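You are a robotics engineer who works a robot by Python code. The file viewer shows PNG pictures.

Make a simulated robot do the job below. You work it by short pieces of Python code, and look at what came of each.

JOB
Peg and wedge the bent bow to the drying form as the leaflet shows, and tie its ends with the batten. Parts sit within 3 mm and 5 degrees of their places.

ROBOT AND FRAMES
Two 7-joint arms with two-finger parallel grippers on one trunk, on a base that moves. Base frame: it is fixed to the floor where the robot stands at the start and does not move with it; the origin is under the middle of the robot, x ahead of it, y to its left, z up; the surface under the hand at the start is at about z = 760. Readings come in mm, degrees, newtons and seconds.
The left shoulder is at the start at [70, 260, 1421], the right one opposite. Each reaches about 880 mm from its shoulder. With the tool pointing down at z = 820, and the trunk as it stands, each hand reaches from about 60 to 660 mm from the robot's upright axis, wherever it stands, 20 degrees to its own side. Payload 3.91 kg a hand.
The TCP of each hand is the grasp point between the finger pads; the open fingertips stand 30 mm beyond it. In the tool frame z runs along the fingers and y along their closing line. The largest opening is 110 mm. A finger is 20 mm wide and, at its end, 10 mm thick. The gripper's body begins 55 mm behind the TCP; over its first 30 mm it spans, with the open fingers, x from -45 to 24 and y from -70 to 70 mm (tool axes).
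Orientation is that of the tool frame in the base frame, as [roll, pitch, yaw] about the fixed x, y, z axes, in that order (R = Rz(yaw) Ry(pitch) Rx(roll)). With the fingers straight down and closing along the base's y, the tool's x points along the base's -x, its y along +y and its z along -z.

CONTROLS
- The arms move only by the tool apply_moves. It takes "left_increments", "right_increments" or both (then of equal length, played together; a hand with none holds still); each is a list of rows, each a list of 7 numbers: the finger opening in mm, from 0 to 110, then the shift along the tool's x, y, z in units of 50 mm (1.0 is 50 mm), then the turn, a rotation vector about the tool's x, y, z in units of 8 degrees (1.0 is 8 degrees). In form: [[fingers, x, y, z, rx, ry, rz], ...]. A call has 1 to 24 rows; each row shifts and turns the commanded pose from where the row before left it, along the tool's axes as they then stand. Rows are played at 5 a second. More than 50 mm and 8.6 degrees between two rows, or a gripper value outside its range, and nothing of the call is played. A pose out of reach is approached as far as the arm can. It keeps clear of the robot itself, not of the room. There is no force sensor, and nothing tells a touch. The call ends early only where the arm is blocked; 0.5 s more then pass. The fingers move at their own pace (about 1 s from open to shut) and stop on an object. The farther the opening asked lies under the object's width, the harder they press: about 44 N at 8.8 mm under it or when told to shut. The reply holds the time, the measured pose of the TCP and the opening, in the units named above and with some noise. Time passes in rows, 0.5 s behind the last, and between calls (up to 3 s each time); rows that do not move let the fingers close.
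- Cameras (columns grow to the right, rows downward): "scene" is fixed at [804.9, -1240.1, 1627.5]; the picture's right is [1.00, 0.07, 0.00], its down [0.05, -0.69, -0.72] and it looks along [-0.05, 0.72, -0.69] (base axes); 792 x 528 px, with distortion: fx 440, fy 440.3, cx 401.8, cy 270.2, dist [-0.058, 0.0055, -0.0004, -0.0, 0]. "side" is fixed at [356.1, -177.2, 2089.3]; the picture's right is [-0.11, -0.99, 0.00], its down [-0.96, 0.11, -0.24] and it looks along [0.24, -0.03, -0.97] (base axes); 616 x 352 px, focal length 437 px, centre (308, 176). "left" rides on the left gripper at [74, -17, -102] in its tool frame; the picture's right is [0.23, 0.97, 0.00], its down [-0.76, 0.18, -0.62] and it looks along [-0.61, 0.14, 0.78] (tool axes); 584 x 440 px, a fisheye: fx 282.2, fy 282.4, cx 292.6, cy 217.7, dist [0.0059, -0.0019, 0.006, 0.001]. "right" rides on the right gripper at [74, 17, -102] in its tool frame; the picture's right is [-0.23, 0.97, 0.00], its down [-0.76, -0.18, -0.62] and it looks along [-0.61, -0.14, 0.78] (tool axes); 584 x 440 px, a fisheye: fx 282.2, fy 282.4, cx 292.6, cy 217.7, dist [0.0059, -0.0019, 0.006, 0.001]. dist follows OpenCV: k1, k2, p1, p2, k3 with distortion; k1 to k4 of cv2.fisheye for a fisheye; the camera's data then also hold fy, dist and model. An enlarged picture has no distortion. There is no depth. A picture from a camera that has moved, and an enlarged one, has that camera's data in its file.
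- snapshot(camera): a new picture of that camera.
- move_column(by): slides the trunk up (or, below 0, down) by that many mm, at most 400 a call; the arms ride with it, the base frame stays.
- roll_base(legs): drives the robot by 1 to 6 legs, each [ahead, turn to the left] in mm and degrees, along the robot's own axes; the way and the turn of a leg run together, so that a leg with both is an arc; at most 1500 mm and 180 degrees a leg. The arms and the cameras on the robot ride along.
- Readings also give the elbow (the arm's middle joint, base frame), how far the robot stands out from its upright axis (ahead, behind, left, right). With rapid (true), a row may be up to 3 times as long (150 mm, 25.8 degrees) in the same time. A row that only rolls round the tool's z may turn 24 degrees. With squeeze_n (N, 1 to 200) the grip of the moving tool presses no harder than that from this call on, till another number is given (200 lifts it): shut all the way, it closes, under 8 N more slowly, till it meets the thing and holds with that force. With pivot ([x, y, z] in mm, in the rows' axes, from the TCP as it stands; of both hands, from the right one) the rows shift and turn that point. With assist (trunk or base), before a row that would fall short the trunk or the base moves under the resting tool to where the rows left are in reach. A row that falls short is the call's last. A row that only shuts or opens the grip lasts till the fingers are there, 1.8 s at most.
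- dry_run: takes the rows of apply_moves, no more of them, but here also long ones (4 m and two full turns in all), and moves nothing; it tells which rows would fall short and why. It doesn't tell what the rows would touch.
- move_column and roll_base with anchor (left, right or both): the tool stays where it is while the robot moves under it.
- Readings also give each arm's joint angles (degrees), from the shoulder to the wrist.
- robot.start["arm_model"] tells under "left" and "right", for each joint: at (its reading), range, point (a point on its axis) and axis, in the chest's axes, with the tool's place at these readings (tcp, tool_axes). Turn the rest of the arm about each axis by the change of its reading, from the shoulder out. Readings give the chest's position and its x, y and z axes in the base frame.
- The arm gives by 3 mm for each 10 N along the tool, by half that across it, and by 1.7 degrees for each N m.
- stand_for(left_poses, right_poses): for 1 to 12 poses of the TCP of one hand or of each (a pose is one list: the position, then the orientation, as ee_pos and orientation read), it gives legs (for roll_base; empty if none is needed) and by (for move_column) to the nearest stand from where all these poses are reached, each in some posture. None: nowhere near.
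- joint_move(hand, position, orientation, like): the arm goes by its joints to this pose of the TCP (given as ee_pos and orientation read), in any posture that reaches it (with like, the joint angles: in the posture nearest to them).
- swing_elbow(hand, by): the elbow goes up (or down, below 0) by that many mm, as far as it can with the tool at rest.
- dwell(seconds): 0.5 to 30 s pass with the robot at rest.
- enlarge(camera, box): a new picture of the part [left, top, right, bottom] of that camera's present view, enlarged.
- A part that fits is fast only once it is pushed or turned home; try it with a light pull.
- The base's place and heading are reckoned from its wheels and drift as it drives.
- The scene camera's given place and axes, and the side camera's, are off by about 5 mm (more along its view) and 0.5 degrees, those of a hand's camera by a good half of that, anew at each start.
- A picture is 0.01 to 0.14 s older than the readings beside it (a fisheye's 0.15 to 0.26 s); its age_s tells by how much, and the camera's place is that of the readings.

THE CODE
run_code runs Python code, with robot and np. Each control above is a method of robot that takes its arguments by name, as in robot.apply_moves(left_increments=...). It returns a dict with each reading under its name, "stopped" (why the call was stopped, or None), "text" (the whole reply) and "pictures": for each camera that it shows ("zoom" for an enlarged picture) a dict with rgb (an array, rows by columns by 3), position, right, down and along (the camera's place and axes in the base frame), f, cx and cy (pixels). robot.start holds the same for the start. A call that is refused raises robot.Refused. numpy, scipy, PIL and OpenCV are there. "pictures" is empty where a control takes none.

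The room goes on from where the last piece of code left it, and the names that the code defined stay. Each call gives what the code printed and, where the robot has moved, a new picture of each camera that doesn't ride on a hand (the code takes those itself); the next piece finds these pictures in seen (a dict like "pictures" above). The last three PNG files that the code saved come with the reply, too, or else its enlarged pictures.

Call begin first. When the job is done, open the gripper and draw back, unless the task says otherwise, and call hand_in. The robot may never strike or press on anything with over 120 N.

Request:
begin()

```text
The code runs in /workdir/runs/start0.
time: 0.0
left_ee_pos: [614.3, 154.8, 1022.5]
left_orientation: [180.0, 0.0, 180.0]
left_gripper_width: 110.0
left_joint angles: [36.5, -7.8, -4.4, 72.4, -10.8, -109.8, 18.4]
left_elbow: [315.4, 205.0, 1139.0]
right_ee_pos: [520.3, -368.7, 1022.2]
right_orientation: [-179.9, 0.0, 180.0]
right_gripper_width: 110.0
right_joint angles: [68.0, 45.7, -79.3, 86.6, -83.6, -14.8, 128.6]
right_elbow: [335.5, -510.5, 1318.2]
trunk travel left (down, up): [-931.0, 9.0]
robot x, y, heading: [-2.2, -0.5, -0.1]
stands out: [663.0, 284.0, 324.0, 585.0]
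chest position: [0.2, 0.4, 1421.6]
chest axes: [[1.0, 0.0, -0.0002], [0.0, 1.0, 0.0001], [0.0002, -0.0001, 1.0]]
at 0 s; pictures: scene, side
```

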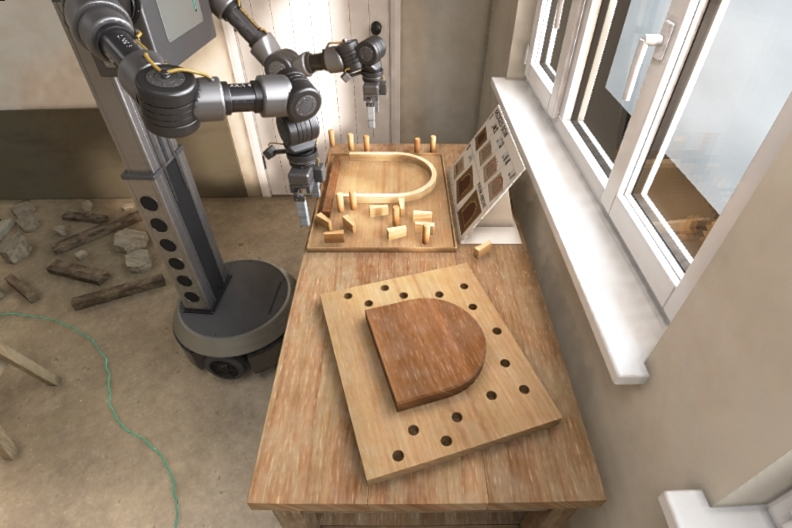

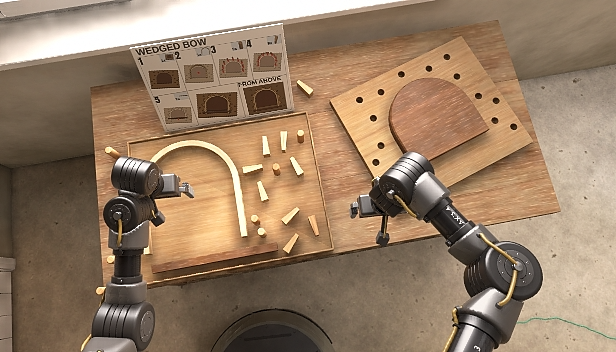

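```python
from PIL import Image
import cv2
def save(p,name,scale=1):
    im=Image.fromarray(p['rgb'])
    if scale!=1: im=im.resize((int(im.width*scale),int(im.height*scale)),Image.LANCZOS)
    im.save(name)
r=robot.enlarge(camera='side',box=[125,20,305,140]); p=r['pictures']['zoom']; print(p['rgb'].shape, r['text']); save(p,'a.png')
r=robot.enlarge(camera='side',box=[80,100,345,300]); save(r['pictures']['zoom'],'b.png')
r=robot.enlarge(camera='side',box=[320,20,550,200]); save(r['pictures']['zoom'],'c.png')
print(robot.start.keys())
```

```text
(352, 616, 3) 2.93 times; it has an f, cx and cy of its own
dict_keys(['stopped', 'text', 'time', 'left_ee_pos', 'left_orientation', 'left_gripper_width', 'left_joint angles', 'left_elbow', 'right_ee_pos', 'right_orientation', 'right_gripper_width', 'right_joint angles', 'right_elbow', 'trunk travel left (down, up)', 'robot x, y, heading', 'stands out', 'chest position', 'chest axes', 'pictures', 'arm_model'])
at 0 s; pictures: a.png, b.png, c.png
```

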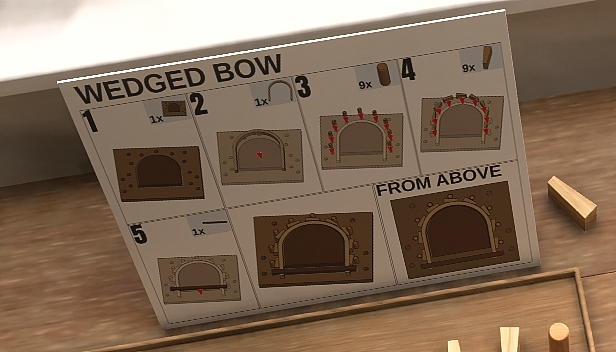

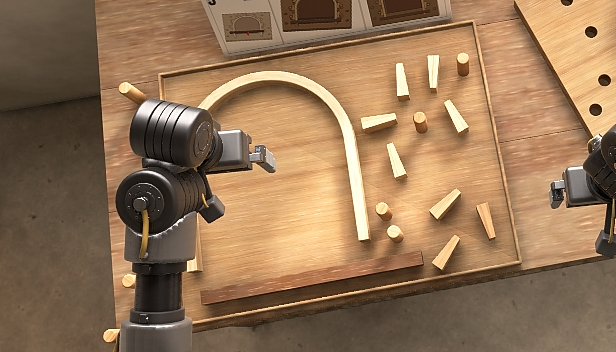

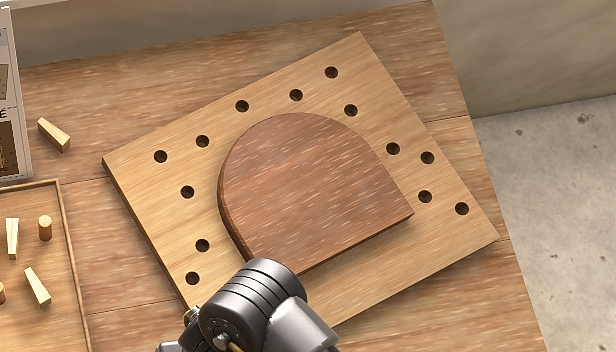

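```python
r=robot.enlarge(camera='side',box=[185,78,245,125]); save(r['pictures']['zoom'],'a.png',2)
r=robot.enlarge(camera='side',box=[232,72,292,120]); save(r['pictures']['zoom'],'b.png',2)
r=robot.enlarge(camera='side',box=[210,35,290,85]); save(r['pictures']['zoom'],'c.png',2)
print(robot.start['arm_model'])
for k,p in robot.start['pictures'].items(): print(k,{a:b for a,b in p.items() if a!='rgb'})
```

```text
{'left': {'at': [36.49, -7.84, -4.44, 72.4, -10.8, -109.78, 18.42], 'range': [[-66.0, 170.0], [-23.0, 147.0], [-147.0, 147.0], [2.0, 144.0], [-84.0, 84.0], [-115.0, 115.0], [-172.0, 172.0]], 'point': [[69.7, 188.0, 0.1], [69.7, 260.4, 0.0], [136.6, 244.9, -90.3], [317.4, 206.3, -282.6], [544.6, 176.4, -234.6], [613.8, 153.4, -208.3], [613.8, 153.4, -263.3]], 'axis': [[0.0, -1.0, 0.0001], [0.8038, 0.0001, 0.5949], [-0.5893, 0.1366, 0.7963], [-0.1432, -0.9877, 0.0635], [-0.3214, 0.107, 0.9409], [-0.316, -0.9487, 0.0], [-0.0003, 0.0001, 1.0]], 'slides': [False, False, False, False, False, False, False], 'tcp': [613.8, 153.4, -398.3], 'tool_axes': [[-1.0, 0.0, -0.0003], [0.0, 1.0, -0.0001], [0.0003, -0.0001, -1.0]]}, 'right': {'at': [67.98, 45.71, -79.33, 86.57, -83.65, -14.81, 128.63], 'range': [[-66.0, 170.0], [-23.0, 147.0], [-147.0, 147.0], [2.0, 144.0], [-84.0, 84.0], [-115.0, 115.0], [-172.0, 172.0]], 'point': [[69.7, -187.6, 0.1], [69.7, -259.9, 0.1], [143.2, -341.2, -29.6], [337.1, -509.5, -101.7], [531.9, -383.9, -134.6], [519.6, -368.5, -209.5], [519.5, -368.5, -264.5]], 'axis': [[0.0, -1.0, 0.0001], [-0.3747, -0.0001, -0.9272], [0.6475, -0.7158, -0.2616], [0.2454, -0.1291, 0.9608], [0.6031, -0.7556, -0.2556], [0.7815, 0.6239, -0.0006], [-0.0004, -0.0004, -1.0]], 'slides': [False, False, False, False, False, False, False], 'tcp': [519.5, -368.5, -399.5],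 'tool_axes': [[-1.0, 0.0005, 0.0004], [0.0005, 1.0, -0.0004], [-0.0004, -0.0004, -1.0]]}}
scene {'position': array([  804.9, -1240.1,  1627.5]), 'right': array([0.9977, 0.0671, 0.    ]), 'down': array([ 0.0463, -0.6889, -0.7233]), 'along': array([-0.0485,  0.7217, -0.6905]), 'f': 440.0, 'cx': 401.8, 'cy': 270.2, 'fy': 440.3, 'dist': array([-0.058 ,  0.0055, -0.0004, -0.    ,  0.    ]), 'model': 'radial', 'age_s': 0.074}
right {'position': array([ 446.3, -350.1, 1123.6]), 'right': array([2.286e-01, 9.735e-01, 6.000e-04]), 'down': array([ 0.7622, -0.1794,  0.622 ]), 'along': array([ 0.6056, -0.1418, -0.783 ]), 'f': 282.2, 'cx': 292.6, 'cy': 217.7, 'fy': 282.4, 'dist': array([ 0.0059, -0.0019,  0.006 ,  0.001 ]), 'model': 'fisheye', 'age_s': 0.185}
left {'position': array([ 540. ,  137.3, 1125. ]), 'right': array([-2.260e-01,  9.741e-01, -9.000e-04]), 'down': array([0.761 , 0.1772, 0.6242]), 'along': array([ 0.6081,  0.1405, -0.7813]), 'f': 282.2, 'cx': 292.6, 'cy': 217.7, 'fy': 282.4, 'dist': array([ 0.0059, -0.0019,  0.006 ,  0.001 ]), 'model': 'fisheye', 'age_s': 0.227}
side {'position': array([ 356.1, -177.2, 2089.3]), 'right': array([-0.1094, -0.994 ,  0.    ]), 'down': array([-0.9641,  0.1061, -0.2434]), 'along': array([ 0.242 , -0.0266, -0.9699]), 'f': 437.2, 'cx': 308.0, 'cy': 176.0, 'age_s': 0.104}
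at 0 s; pictures: a.png, b.png, c.png
```

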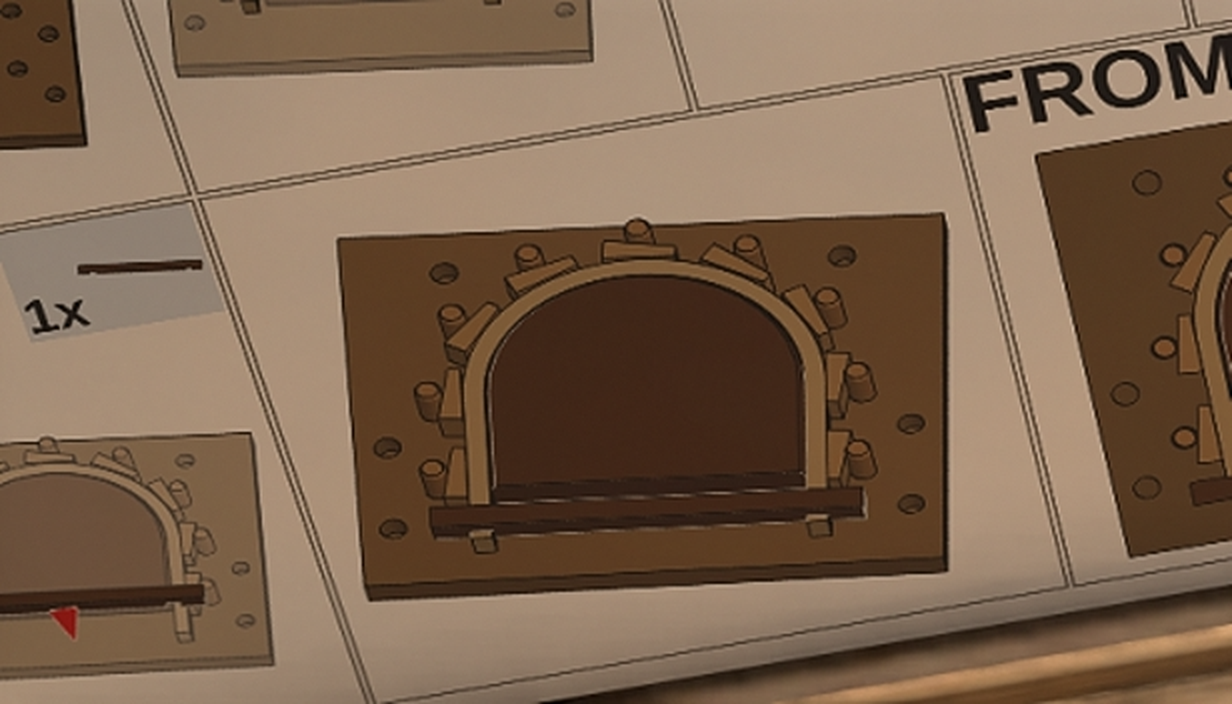

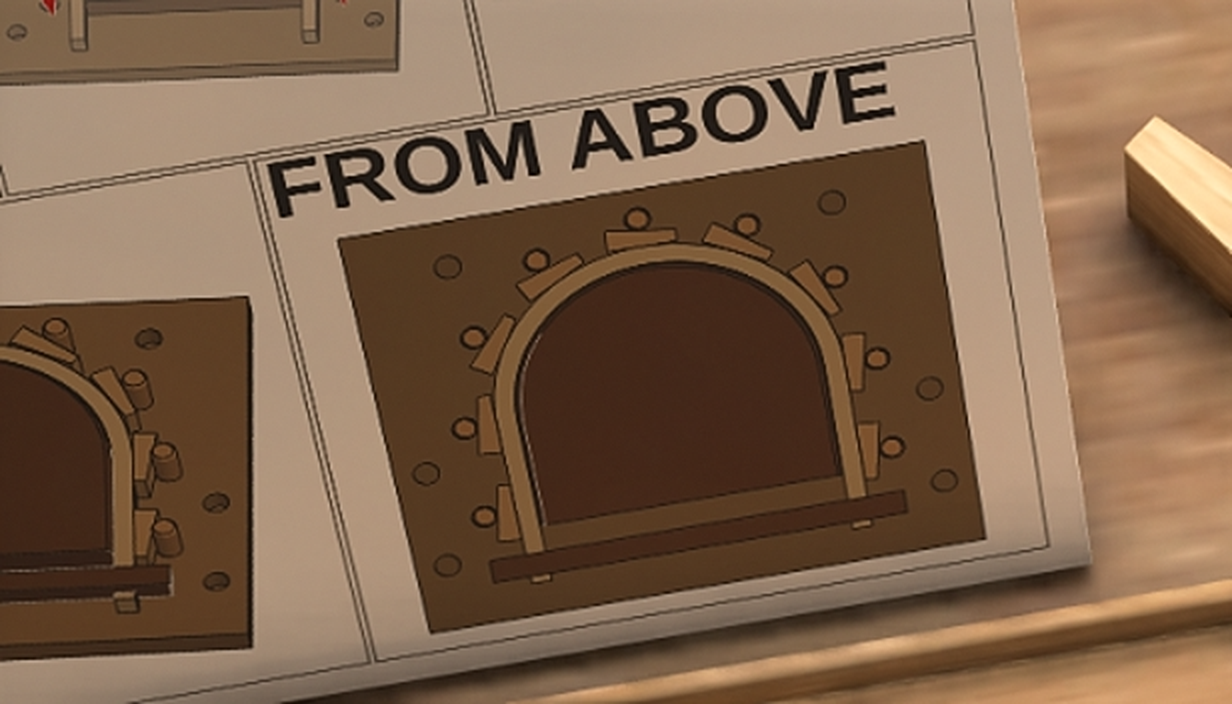

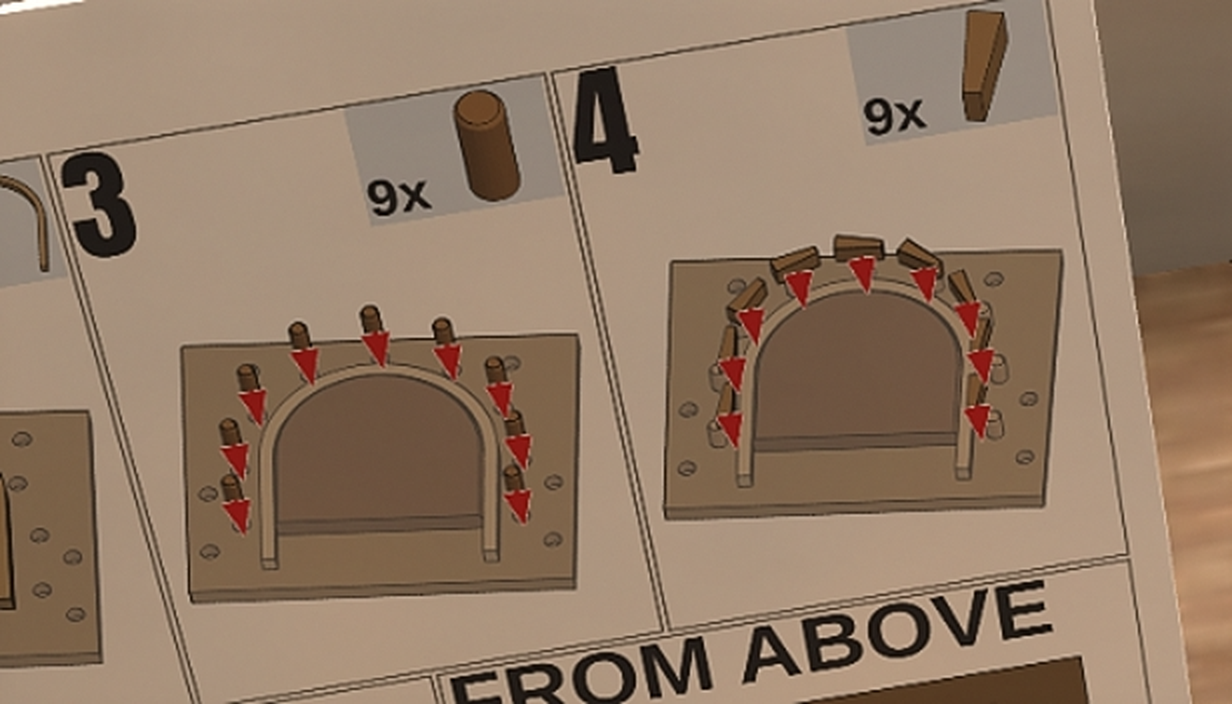

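```python
r=robot.snapshot(camera='left'); save(r['pictures']['left'],'a.png',2)
r=robot.snapshot(camera='right'); save(r['pictures']['right'],'b.png',2)
r=robot.enlarge(camera='side',box=[135,45,225,135]); save(r['pictures']['zoom'],'c.png',2)
```

```text
at 0 s; pictures: a.png, b.png, c.png
```

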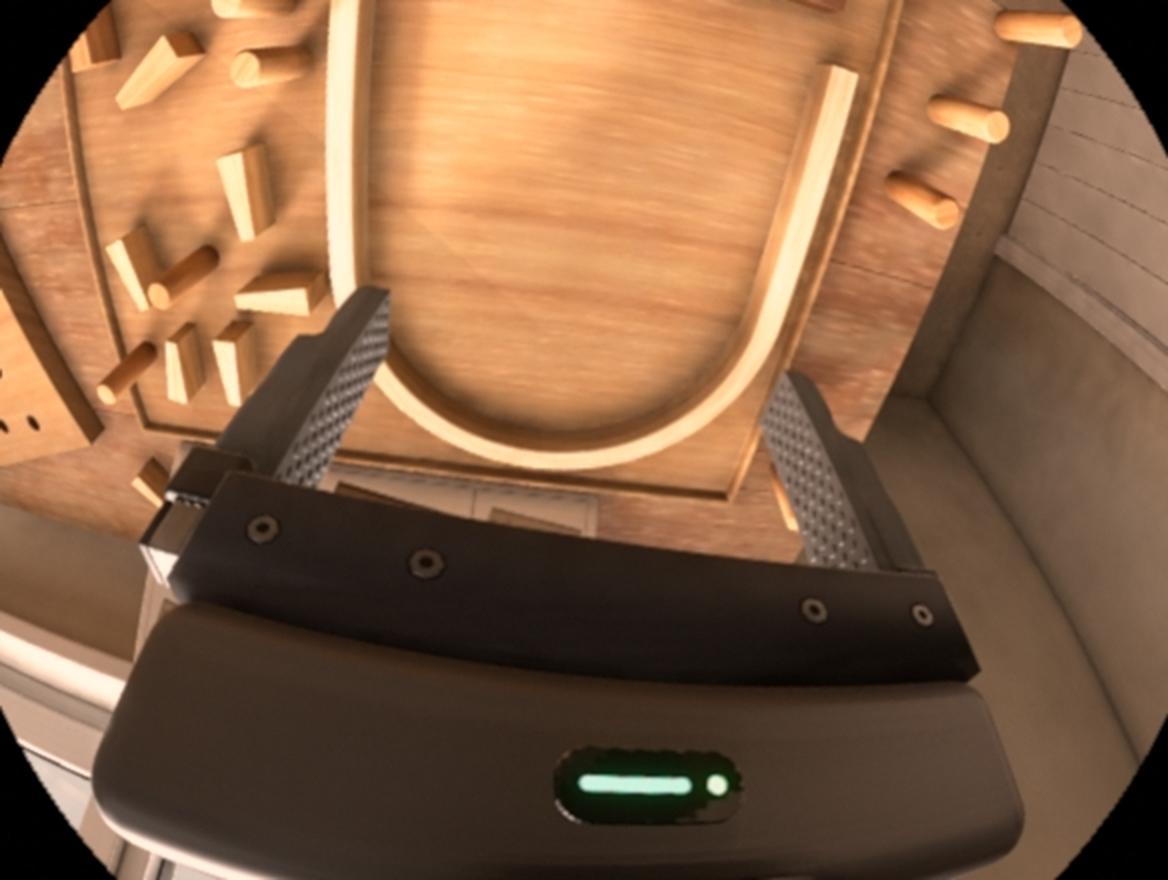

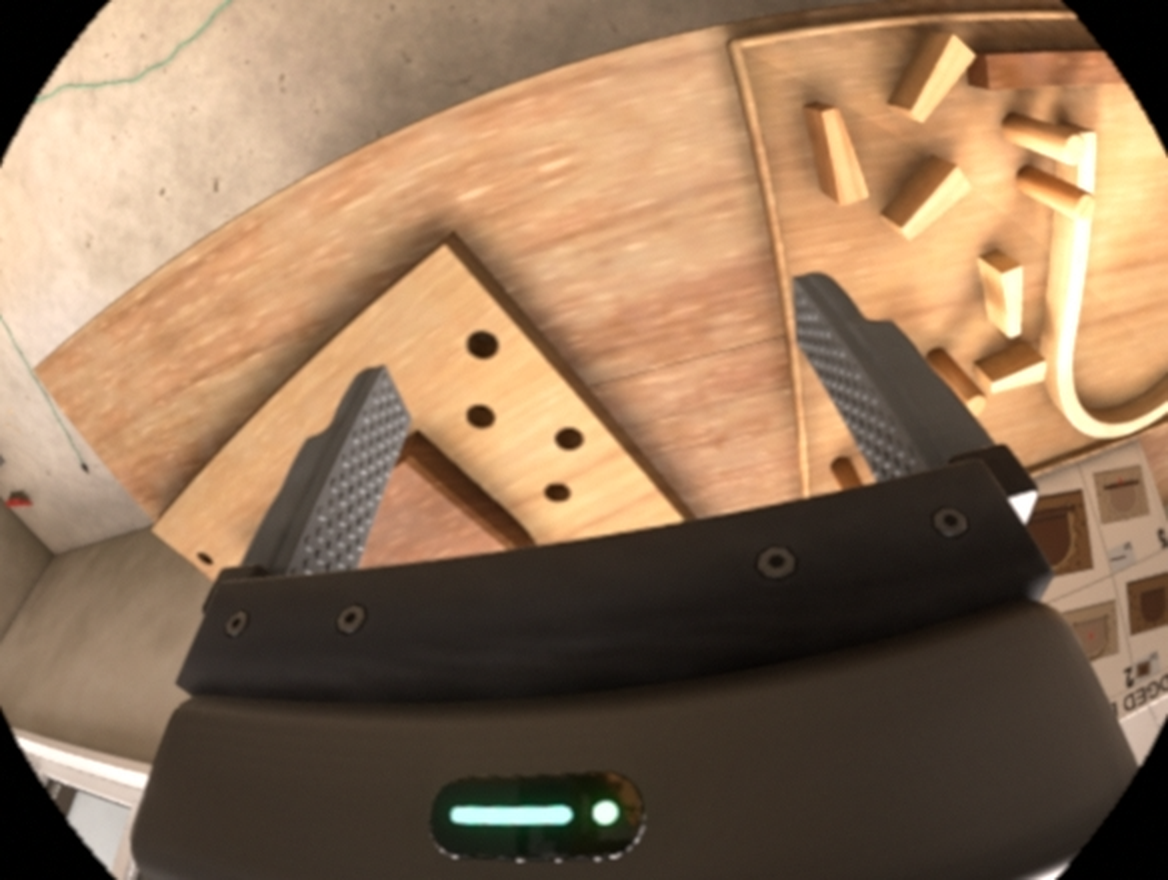

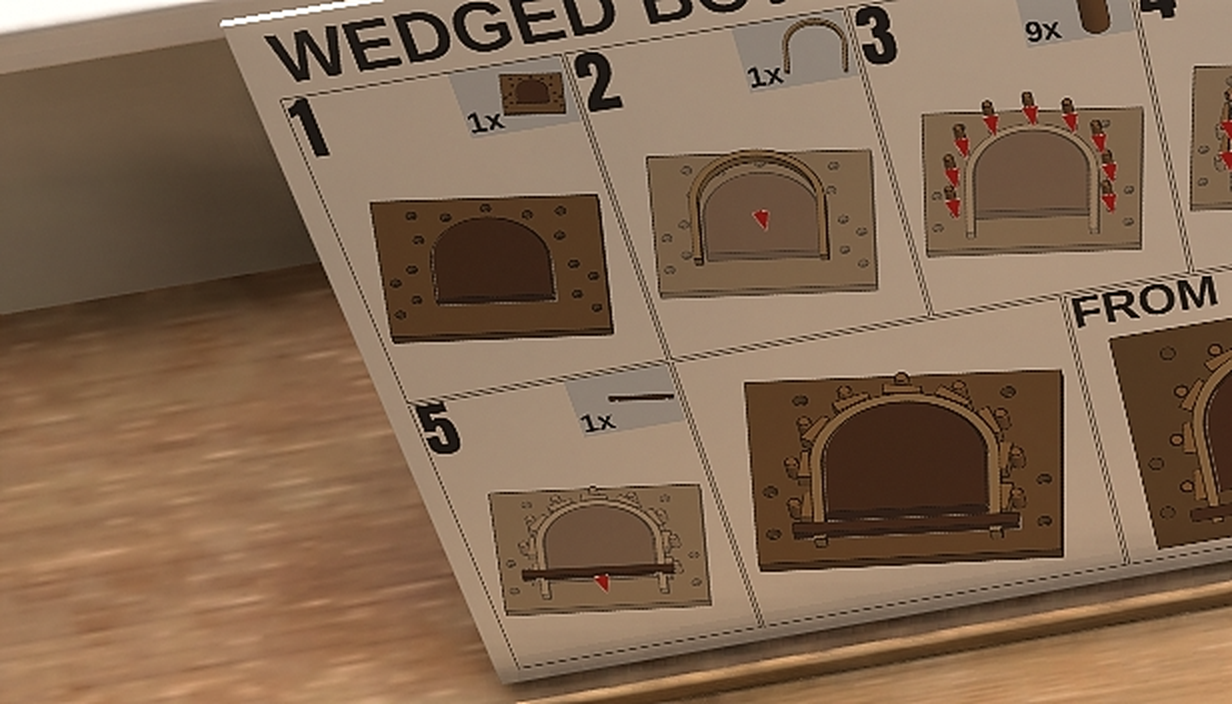

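```python
from scipy.spatial.transform import Rotation as Rot
import pickle, time
np.set_printoptions(precision=2,suppress=True,linewidth=160)
def camR(p): 
    M=np.array([p['right'],p['down'],p['along']],float)
    u,s,vt=np.linalg.svd(M); return u@vt   # rows: cam axes in base
def rays(p,uv):
    uv=np.atleast_2d(np.array(uv,float))
    K=np.array([[p['f'],0,p['cx']],[0,p.get('fy',p['f']),p['cy']],[0,0,1]])
    m=p.get('model',None)
    if m=='fisheye':
        x=(uv[:,0]-K[0,2])/K[0,0]; y=(uv[:,1]-K[1,2])/K[1,1]
        td=np.hypot(x,y); t=td.copy(); k=p['dist']
        for i in range(20): t=td/(1+k[0]*t**2+k[1]*t**4+k[2]*t**6+k[3]*t**8)
        s=np.sin(t)/np.maximum(td,1e-9)
        d=np.c_[x*s,y*s,np.cos(t)]
    elif m=='radial':
        n=cv2.undistortPoints(uv.reshape(-1,1,2),K,np.array(p['dist'])).reshape(-1,2); d=np.c_[n,np.ones(len(n))]
    else:
        d=np.c_[(uv[:,0]-K[0,2])/K[0,0],(uv[:,1]-K[1,2])/K[1,1],np.ones(len(uv))]
    d=d@camR(p); return d/np.linalg.norm(d,axis=1,keepdims=True)
def back(p,uv,z):
    d=rays(p,uv); o=np.array(p['position']); return o+d*((z-o[2])/d[:,2])[:,None]
def proj(p,P):
    P=np.atleast_2d(np.array(P,float)); c=(P-np.array(p['position']))@camR(p).T
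    m=p.get('model',None); fy=p.get('fy',p['f'])
    if m=='fisheye':
        r=np.hypot(c[:,0],c[:,1]); t=np.arctan2(r,c[:,2]); k=p['dist']
        td=t*(1+k[0]*t**2+k[1]*t**4+k[2]*t**6+k[3]*t**8); s=td/np.maximum(r,1e-9)
        x=c[:,0]*s;y=c[:,1]*s
    else:
        x=c[:,0]/c[:,2];y=c[:,1]/c[:,2]
        if m=='radial':
            k=p['dist']; r2=x*x+y*y; g=1+k[0]*r2+k[1]*r2**2+k[4]*r2**3
            x,y=x*g+2*k[2]*x*y+k[3]*(r2+2*x*x), y*g+k[2]*(r2+2*y*y)+2*k[3]*x*y
    return np.c_[p['f']*x+p['cx'],fy*y+p['cy']]
def tri(obs):
    A=np.zeros((3,3));b=np.zeros(3)
    for p,uv in obs:
        d=rays(p,uv)[0];M=np.eye(3)-np.outer(d,d);A+=M;b+=M@np.array(p['position'])
    X=np.linalg.solve(A,b); return X,[ (proj(p,X)[0]-uv) for p,uv in obs]
S0=robot.start['pictures']['side']; C0=robot.start['pictures']['scene']
print('table',back(S0,[[91,88],[498,20],[559,212],[103,290]],760))
print('table',back(C0,[[249,503],[606,502],[330,145]],760))
print('form',back(S0,[[330,99],[462,36],[532,141]],785))
print('form',back(C0,[[321,296],[469,264],[561,421],[367,480]],785))
print('tray',back(S0,[[128,143],[309,113],[333,249]],770))
print(tri([(S0,(330,99)),(C0,(469,264))]),tri([(S0,(462,36)),(C0,(561,421))]),tri([(S0,(532,141)),(C0,(367,480))]))
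print('leaflet',tri([(S0,(131,47)),(C0,(498,105))]),tri([(S0,(283,23)),(C0,(525,168))]))
r=robot.enlarge(camera='scene',box=[295,120,505,270]); save(r['pictures']['zoom'],'a.png',1.5)
r=robot.enlarge(camera='scene',box=[300,255,580,490]); save(r['pictures']['zoom'],'b.png',1.5)
```

```text
table [[1063.86  465.7   760.  ]
 [1166.62 -924.52  760.  ]
 [ 490.09 -967.47  760.  ]
 [ 409.97  423.7   760.  ]]
table [[ 501.65 -979.97  760.  ]
 [1168.27 -935.7   760.  ]
 [ 400.27  388.25  760.  ]]
form [[ 927.69 -311.31  785.  ]
 [1105.02 -777.78  785.  ]
 [ 717.16 -924.27  785.  ]]
form [[ 541.2  -471.27  785.  ]
 [ 932.97 -321.6   785.  ]
 [1103.61 -786.86  785.  ]
 [ 718.91 -929.61  785.  ]]
tray [[ 854.93  342.2   770.  ]
 [ 893.29 -239.55  770.  ]
 [ 453.67 -263.02  770.  ]]
(array([ 933.2 , -312.06,  775.52]), [array([-0.12, -0.38]), array([-0.42,  0.17])]) (array([1108.17, -781.68,  776.54]), [array([0.1 , 0.45]), array([ 0.69, -0.25])]) (array([ 718.52, -927.5 ,  779.47]), [array([0.03, 0.05]), array([ 0.1 , -0.03])])
leaflet (array([1035.55,  234.13, 1014.38]), [array([0.38, 1.16]), array([ 0.82, -0.51])]) (array([1064.9 , -185.59, 1017.96]), [array([0.02, 0.11]), array([ 0.1 , -0.05])])
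at 0 s; pictures: a.png, b.png
```

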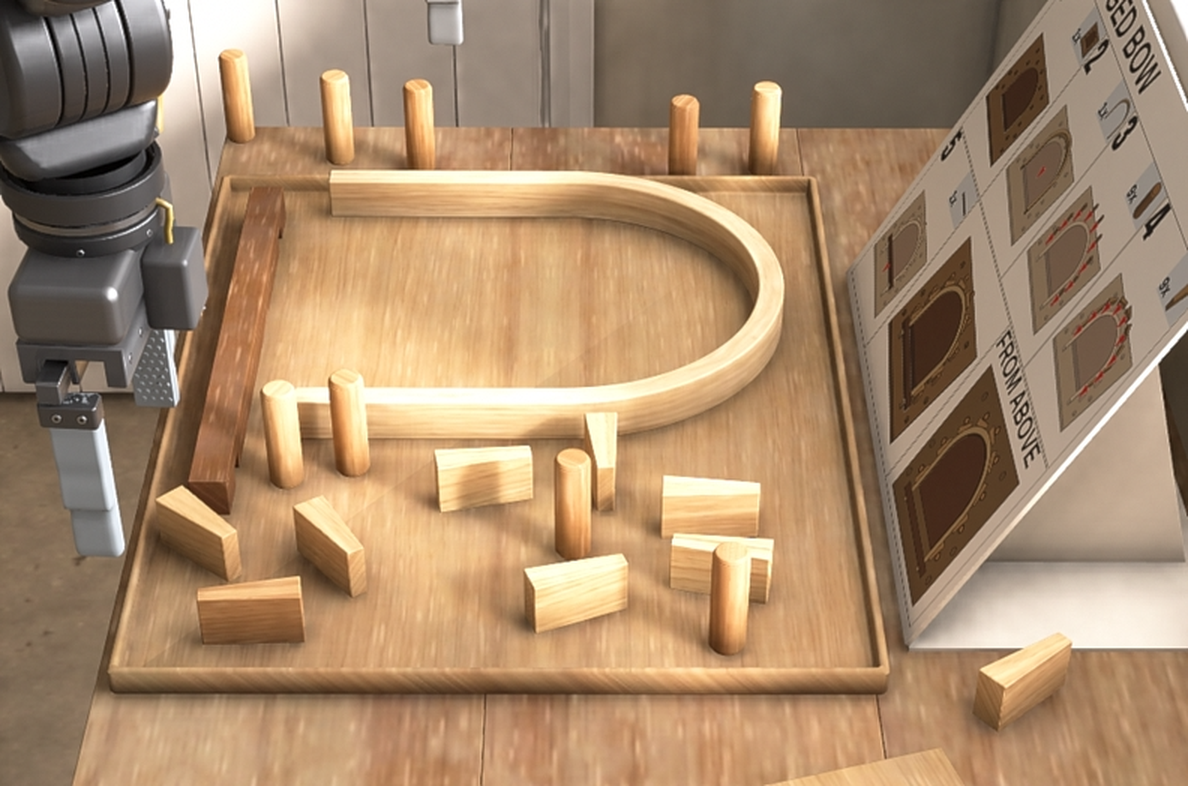

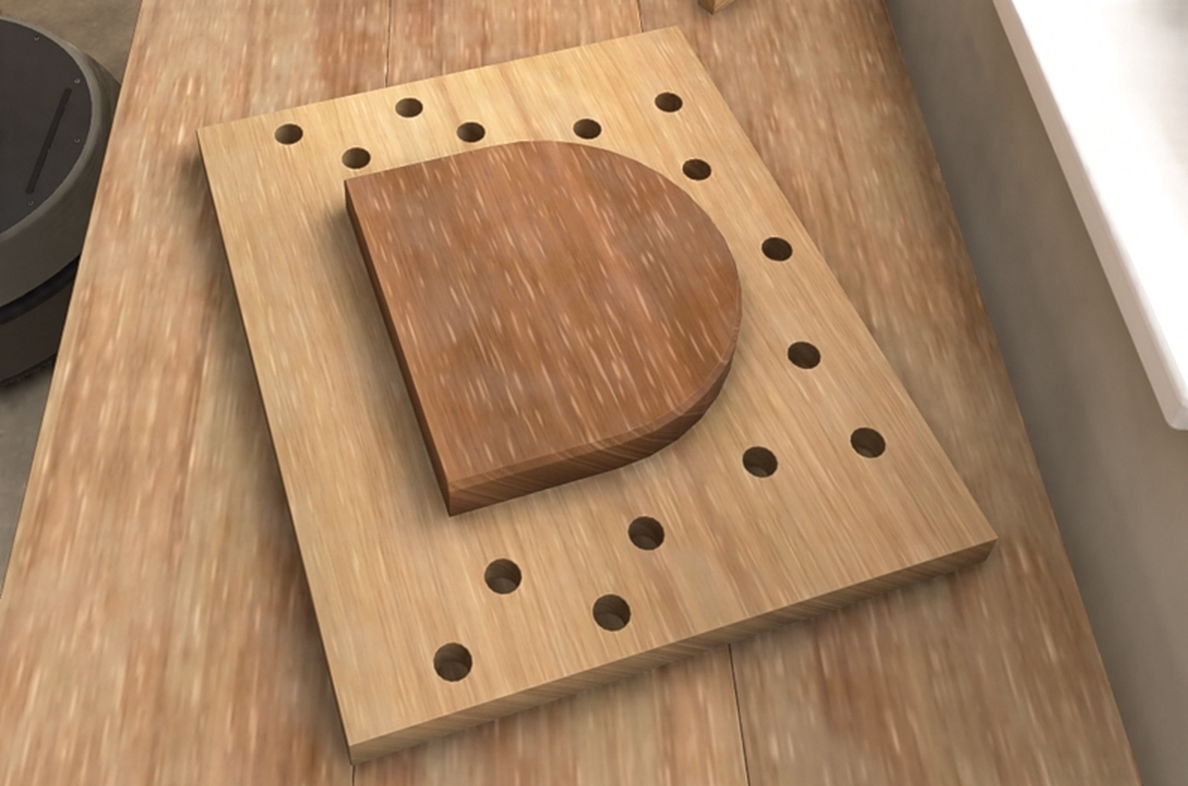

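```python
zs=robot.enlarge(camera='side',box=[320,20,550,200])['pictures']['zoom']
zc=robot.enlarge(camera='scene',box=[300,255,580,490])['pictures']['zoom']
print({a:b for a,b in zs.items() if a!='rgb'},zc['rgb'].shape)
hs={'L2':(203,245),'L3':(187,192),'L4':(203,141),'T':(242,106),'R4':(296,95),'R3':(351,110),'R2':(393,149),'R1':(425,197)}
hc={'L1':(356,158),'L2':(471,132),'L3':(587,129),'L4':(697,170),'T':(777,249),'R4':(804,355),'R3':(760,462),'R2':(646,533),'R1':(503,576)}
for k in hs: 
    X,e=tri([(zs,np.array(hs[k],float)),(zc,np.array(hc[k])/1.5)]); print(k,X,e)
print(back(zc,np.array(hc['L1'])/1.5,778))
r=robot.enlarge(camera='scene',box=[150,230,400,528]); save(r['pictures']['zoom'],'a.png',1.5)
r=robot.enlarge(camera='side',box=[150,230,450,352]); save(r['pictures']['zoom'],'b.png',1.5)
```

```text
{'position': array([ 356.1, -177.2, 2089.3]), 'right': array([-0.11, -0.99,  0.  ]), 'down': array([-0.96,  0.11, -0.24]), 'along': array([ 0.24, -0.03, -0.97]), 'f': 854.9, 'cx': 59.6, 'cy': 305.1, 'age_s': 0.104} (524, 792, 3)
L2 [ 756.39 -452.43  782.59] [array([-0.16, -0.38]), array([-0.52,  0.18])]
L3 [ 849.65 -440.63  780.31] [array([-0.1 , -0.27]), array([-0.36,  0.13])]
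L4 [ 935.79 -479.92  781.25] [array([-0.11, -0.35]), array([-0.48,  0.18])]
T [ 991.48 -554.48  781.06] [array([-0.08, -0.28]), array([-0.42,  0.16])]
R4 [1001.6  -647.86  781.42] [array([-0.11, -0.4 ]), array([-0.62,  0.23])]
R3 [ 964.03 -734.13  782.17] [array([-0.14, -0.43]), array([-0.72,  0.25])]
R2 [ 887.69 -789.41  782.18] [array([-0.32, -0.8 ]), array([-1.42,  0.49])]
R1 [ 799.03 -823.84  782.19] [array([-0.44, -0.87]), array([-1.63,  0.55])]
[[ 667.48 -482.07  778.  ]]
at 0 s; pictures: a.png, b.png
```

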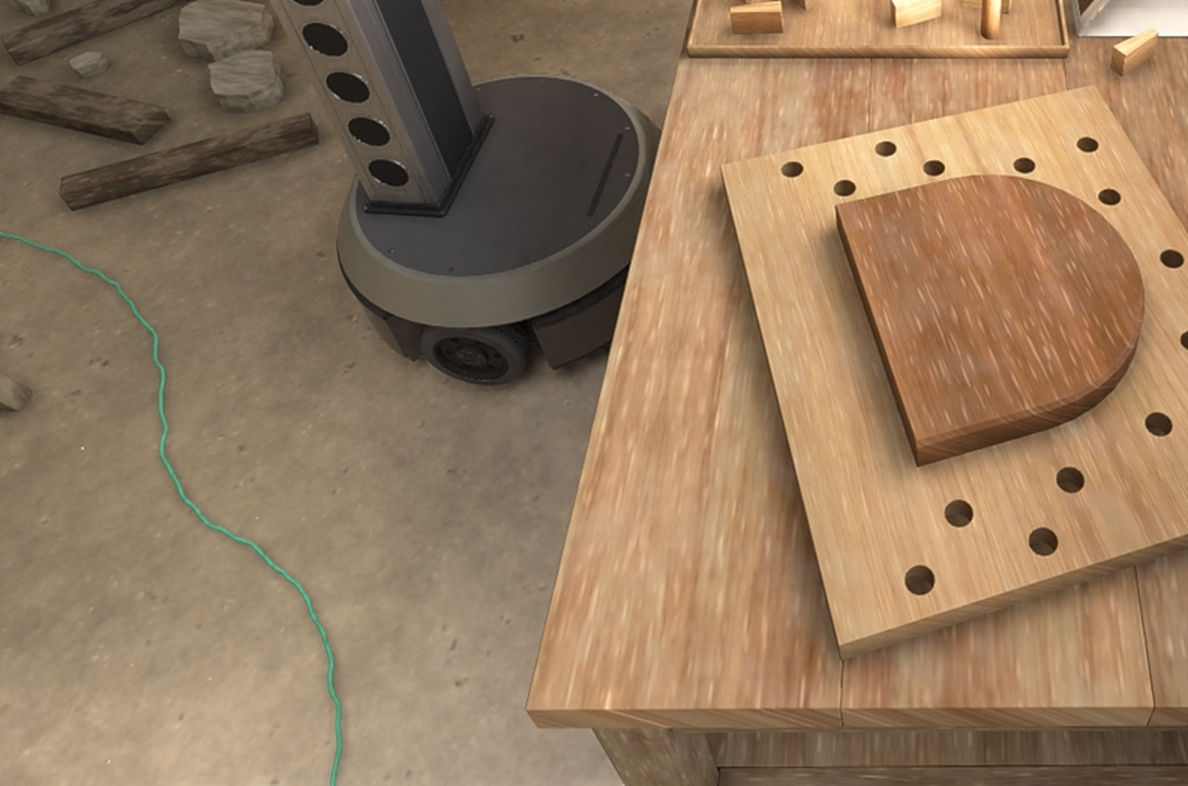

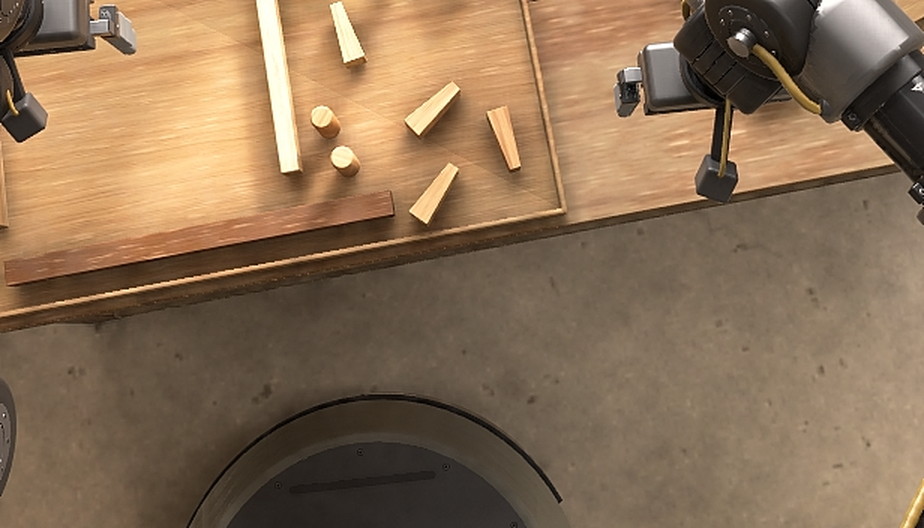

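```python
ST={}
def upd(r):
    for k,v in r.items():
        if k not in('pictures','text','arm_model'): ST[k]=v
    if r.get('stopped'): print('STOPPED:',r['stopped'])
    return r
upd(robot.start)
def eul(o): return Rot.from_euler('xyz',o,degrees=True).as_matrix()
def toeul(R): return Rot.from_matrix(R).as_euler('xyz',degrees=True)
def pose(h): return np.array(ST[h+'_ee_pos'],float),eul(ST[h+'_orientation'])
def Rz(a): return Rot.from_euler('z',a,degrees=True).as_matrix()
def Rax(ax,a): ax=np.array(ax,float); return Rot.from_rotvec(ax/np.linalg.norm(ax)*np.radians(a)).as_matrix()
RD=np.diag([-1.,1,-1])
def down(yaw=0,tilt=0):  # yaw: heading of the hand (0: camera looks to +x); tilt>0: fingers lean ahead
    return Rz(yaw)@Rax([0,1,0],-tilt)@RD
GW={'left':110,'right':110}
def mkrows(p0,R0,p1,R1,w,step=40,rot=8,nmin=1):
    rv=Rot.from_matrix(R0.T@R1).as_rotvec(); ang=np.degrees(np.linalg.norm(rv))
    n=int(max(nmin,np.ceil(np.linalg.norm(p1-p0)/step),np.ceil(ang/rot)))
    rows=[];R=R0.copy();dR=Rot.from_rotvec(rv/n).as_matrix()
    for i in range(n):
        rows.append([float(w)]+list(R.T@(p1-p0)/n/50)+list(np.degrees(rv)/n/8)); R=R@dR
    return [[float(x) for x in r] for r in rows]
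def play(h,rows,**kw):
    for i in range(0,len(rows),24):
        r=upd(robot.apply_moves(**{h+'_increments':rows[i:i+24]},**kw))
        if r.get('stopped'): print(r['text']); break
    return r
def goto(h,p=None,R=None,w=None,step=40,rot=8,verbose=True,**kw):
    p0,R0=pose(h)
    p=p0 if p is None else np.array(p,float); R=R0 if R is None else R
    if w is not None: GW[h]=w
    r=play(h,mkrows(p0,R0,p,R,GW[h],step,rot),**kw)
    p1,R1=pose(h); e=np.degrees(np.linalg.norm(Rot.from_matrix(R1.T@R).as_rotvec()))
    if verbose or np.linalg.norm(p1-p)>3: print(h,'at',p1,'err',p1-p,'ang %.2f'%e,'w',ST[h+'_gripper_width'])
    return r
def snap(c,name=None,scale=2):
    p=robot.snapshot(camera=c)['pictures'][c]
    if name: save(p,name,scale)
    return p
def zoom(c,box,name=None,scale=1.5):
    p=robot.enlarge(camera=c,box=[int(b) for b in box])['pictures']['zoom']
    if name: save(p,name,scale)
    return p
r=goto('right',[330,-400,1000],down(0)); print(r['text'])
r=goto('right',[300,-400,880],down(0)); print(r['text'])
pr=snap('right','a.png')
```

```text
right at [ 330.  -399.5  998.1] err [ 0.   0.5 -1.9] ang 0.14 w 110.0
time: 1.6
left_ee_pos: [614.2, 154.5, 1022.7]
left_orientation: [180.0, 0.0, 180.0]
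left_gripper_width: 110.0
left_joint angles: [36.5, -7.8, -4.5, 72.2, -10.8, -109.7, 18.4]
left_elbow: [315.4, 205.0, 1139.0]
right_ee_pos: [330.0, -399.5, 998.1]
right_orientation: [-179.9, 0.1, 180.0]
right_gripper_width: 110.0
right_joint angles: [65.7, 66.9, -97.4, 124.2, -69.6, -24.3, 143.5]
right_elbow: [229.2, -596.7, 1341.8]
right joints allow a turn about the tool's z of: [20.0, -310.0]
trunk travel left (down, up): [-931.0, 9.0]
robot x, y, heading: [-2.2, -0.5, -0.1]
stands out: [663.0, 284.0, 324.0, 667.0]
chest position: [1.1, 0.2, 1423.1]
chest axes: [[1.0, 0.0001, 0.0002], [-0.0001, 1.0, 0.0002], [-0.0002, -0.0002, 1.0]]
right at [ 299.1 -401.2  881.1] err [-0.9 -1.2  1.1] ang 0.14 w 110.0
time: 2.9
left_ee_pos: [614.7, 154.5, 1022.2]
left_orientation: [180.0, 0.0, 180.0]
left_gripper_width: 110.0
left_joint angles: [36.5, -7.8, -4.5, 72.2, -10.8, -109.6, 18.5]
left_elbow: [318.0, 205.8, 1139.7]
right_ee_pos: [299.1, -401.2, 881.1]
right_orientation: [-179.9, -0.1, 180.0]
right_gripper_width: 110.0
right_joint angles: [50.2, 62.2, -102.3, 109.9, -47.8, -31.6, 127.4]
right_elbow: [222.1, -584.0, 1285.5]
right joints allow a turn about the tool's z of: [40.0, -310.0]
trunk travel left (down, up): [-931.0, 9.0]
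robot x, y, heading: [-2.2, -0.5, -0.1]
stands out: [663.0, 284.0, 324.0, 656.0]
chest position: [0.9, -0.9, 1421.4]
chest axes: [[1.0, 0.0, -0.0004], [0.0, 1.0, 0.0003], [0.0004, -0.0003, 1.0]]
at 3 s; pictures: scene, side, a.png
```

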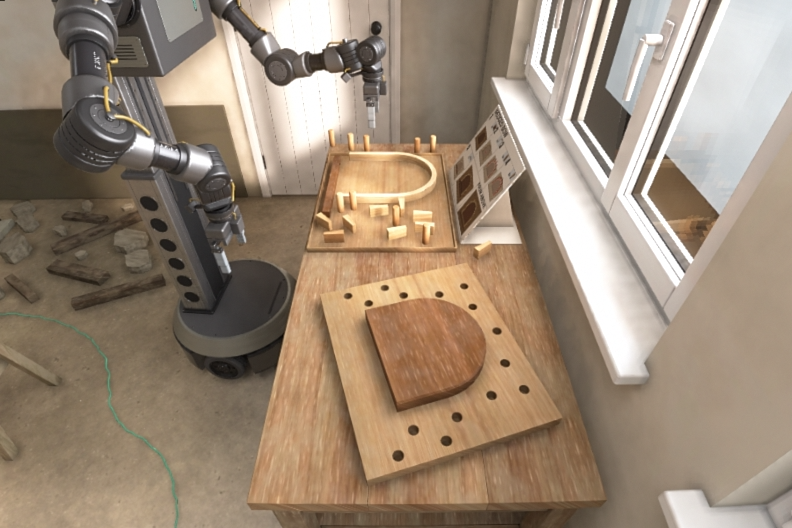

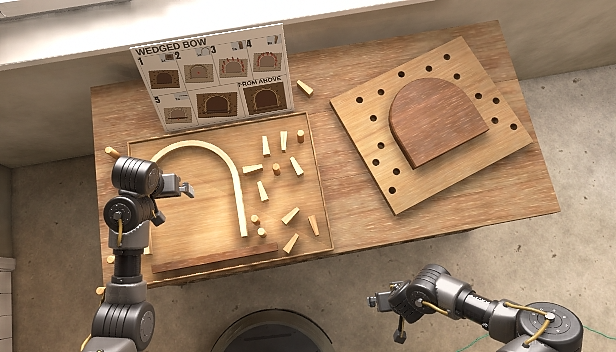

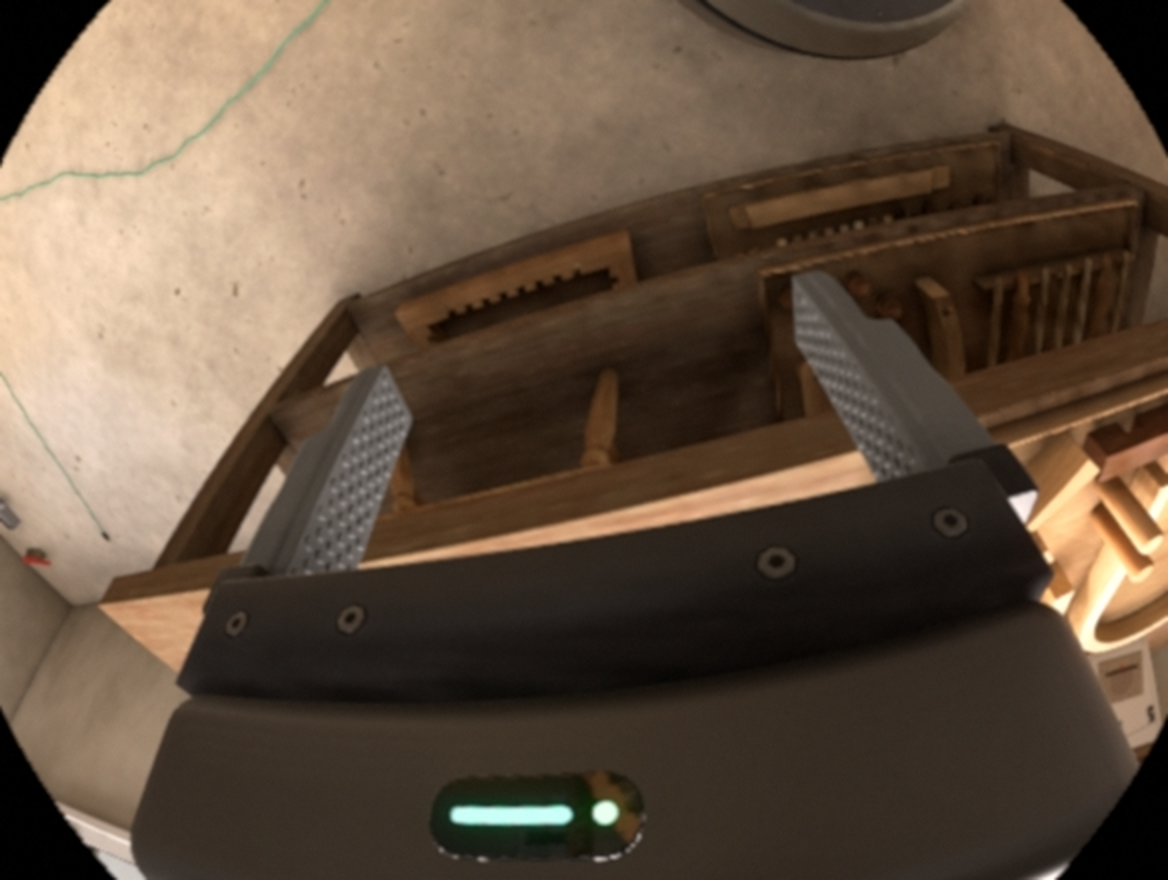

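```python
goto('right',[330,-400,1020],down(0))
r=goto('left',[330,250,1020],down(0)); print(r['text'])
zA=zoom('side',[210,120,340,265],'a.png',2)
zB=zoom('scene',[305,185,445,255],'b.png',1.5)
zC=zoom('side',[85,125,285,305],'c.png',2)
```

```text
right at [ 332.7 -397.6 1020.6] err [2.7 2.4 0.6] ang 0.14 w 110.0
left at [ 582.1  163.4 1022.2] err [252.1 -86.6   2.2] ang 0.00 w 110.0
time: 6.1
left_ee_pos: [582.1, 163.4, 1022.2]
left_orientation: [180.0, 0.0, 180.0]
left_gripper_width: 110.0
left_joint angles: [31.7, -10.5, 4.0, 81.0, -27.0, -115.0, 26.8]
left_elbow: [292.2, 192.9, 1119.0]
left hand out of reach, approached as far as the arm can: row 1 (row 1: the arm would meet the robot's body; short by 5.0 mm and 0.0 degrees)
right_ee_pos: [330.1, -398.4, 1018.9]
right_orientation: [-179.9, -0.1, 180.0]
right_gripper_width: 110.0
right_joint angles: [69.1, 67.4, -97.1, 126.9, -73.0, -22.0, 146.7]
right_elbow: [230.3, -598.4, 1358.5]
left joints allow a turn about the tool's z of: [0.0, -180.0]
trunk travel left (down, up): [-931.0, 9.0]
robot x, y, heading: [-2.2, -0.5, -0.1]
stands out: [633.0, 284.0, 326.0, 668.0]
chest position: [2.2, 0.3, 1421.7]
chest axes: [[1.0, 0.0, -0.0005], [0.0, 1.0, 0.0002], [0.0005, -0.0002, 1.0]]
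at 6 s; pictures: scene, side, a.png, b.png, c.png
```

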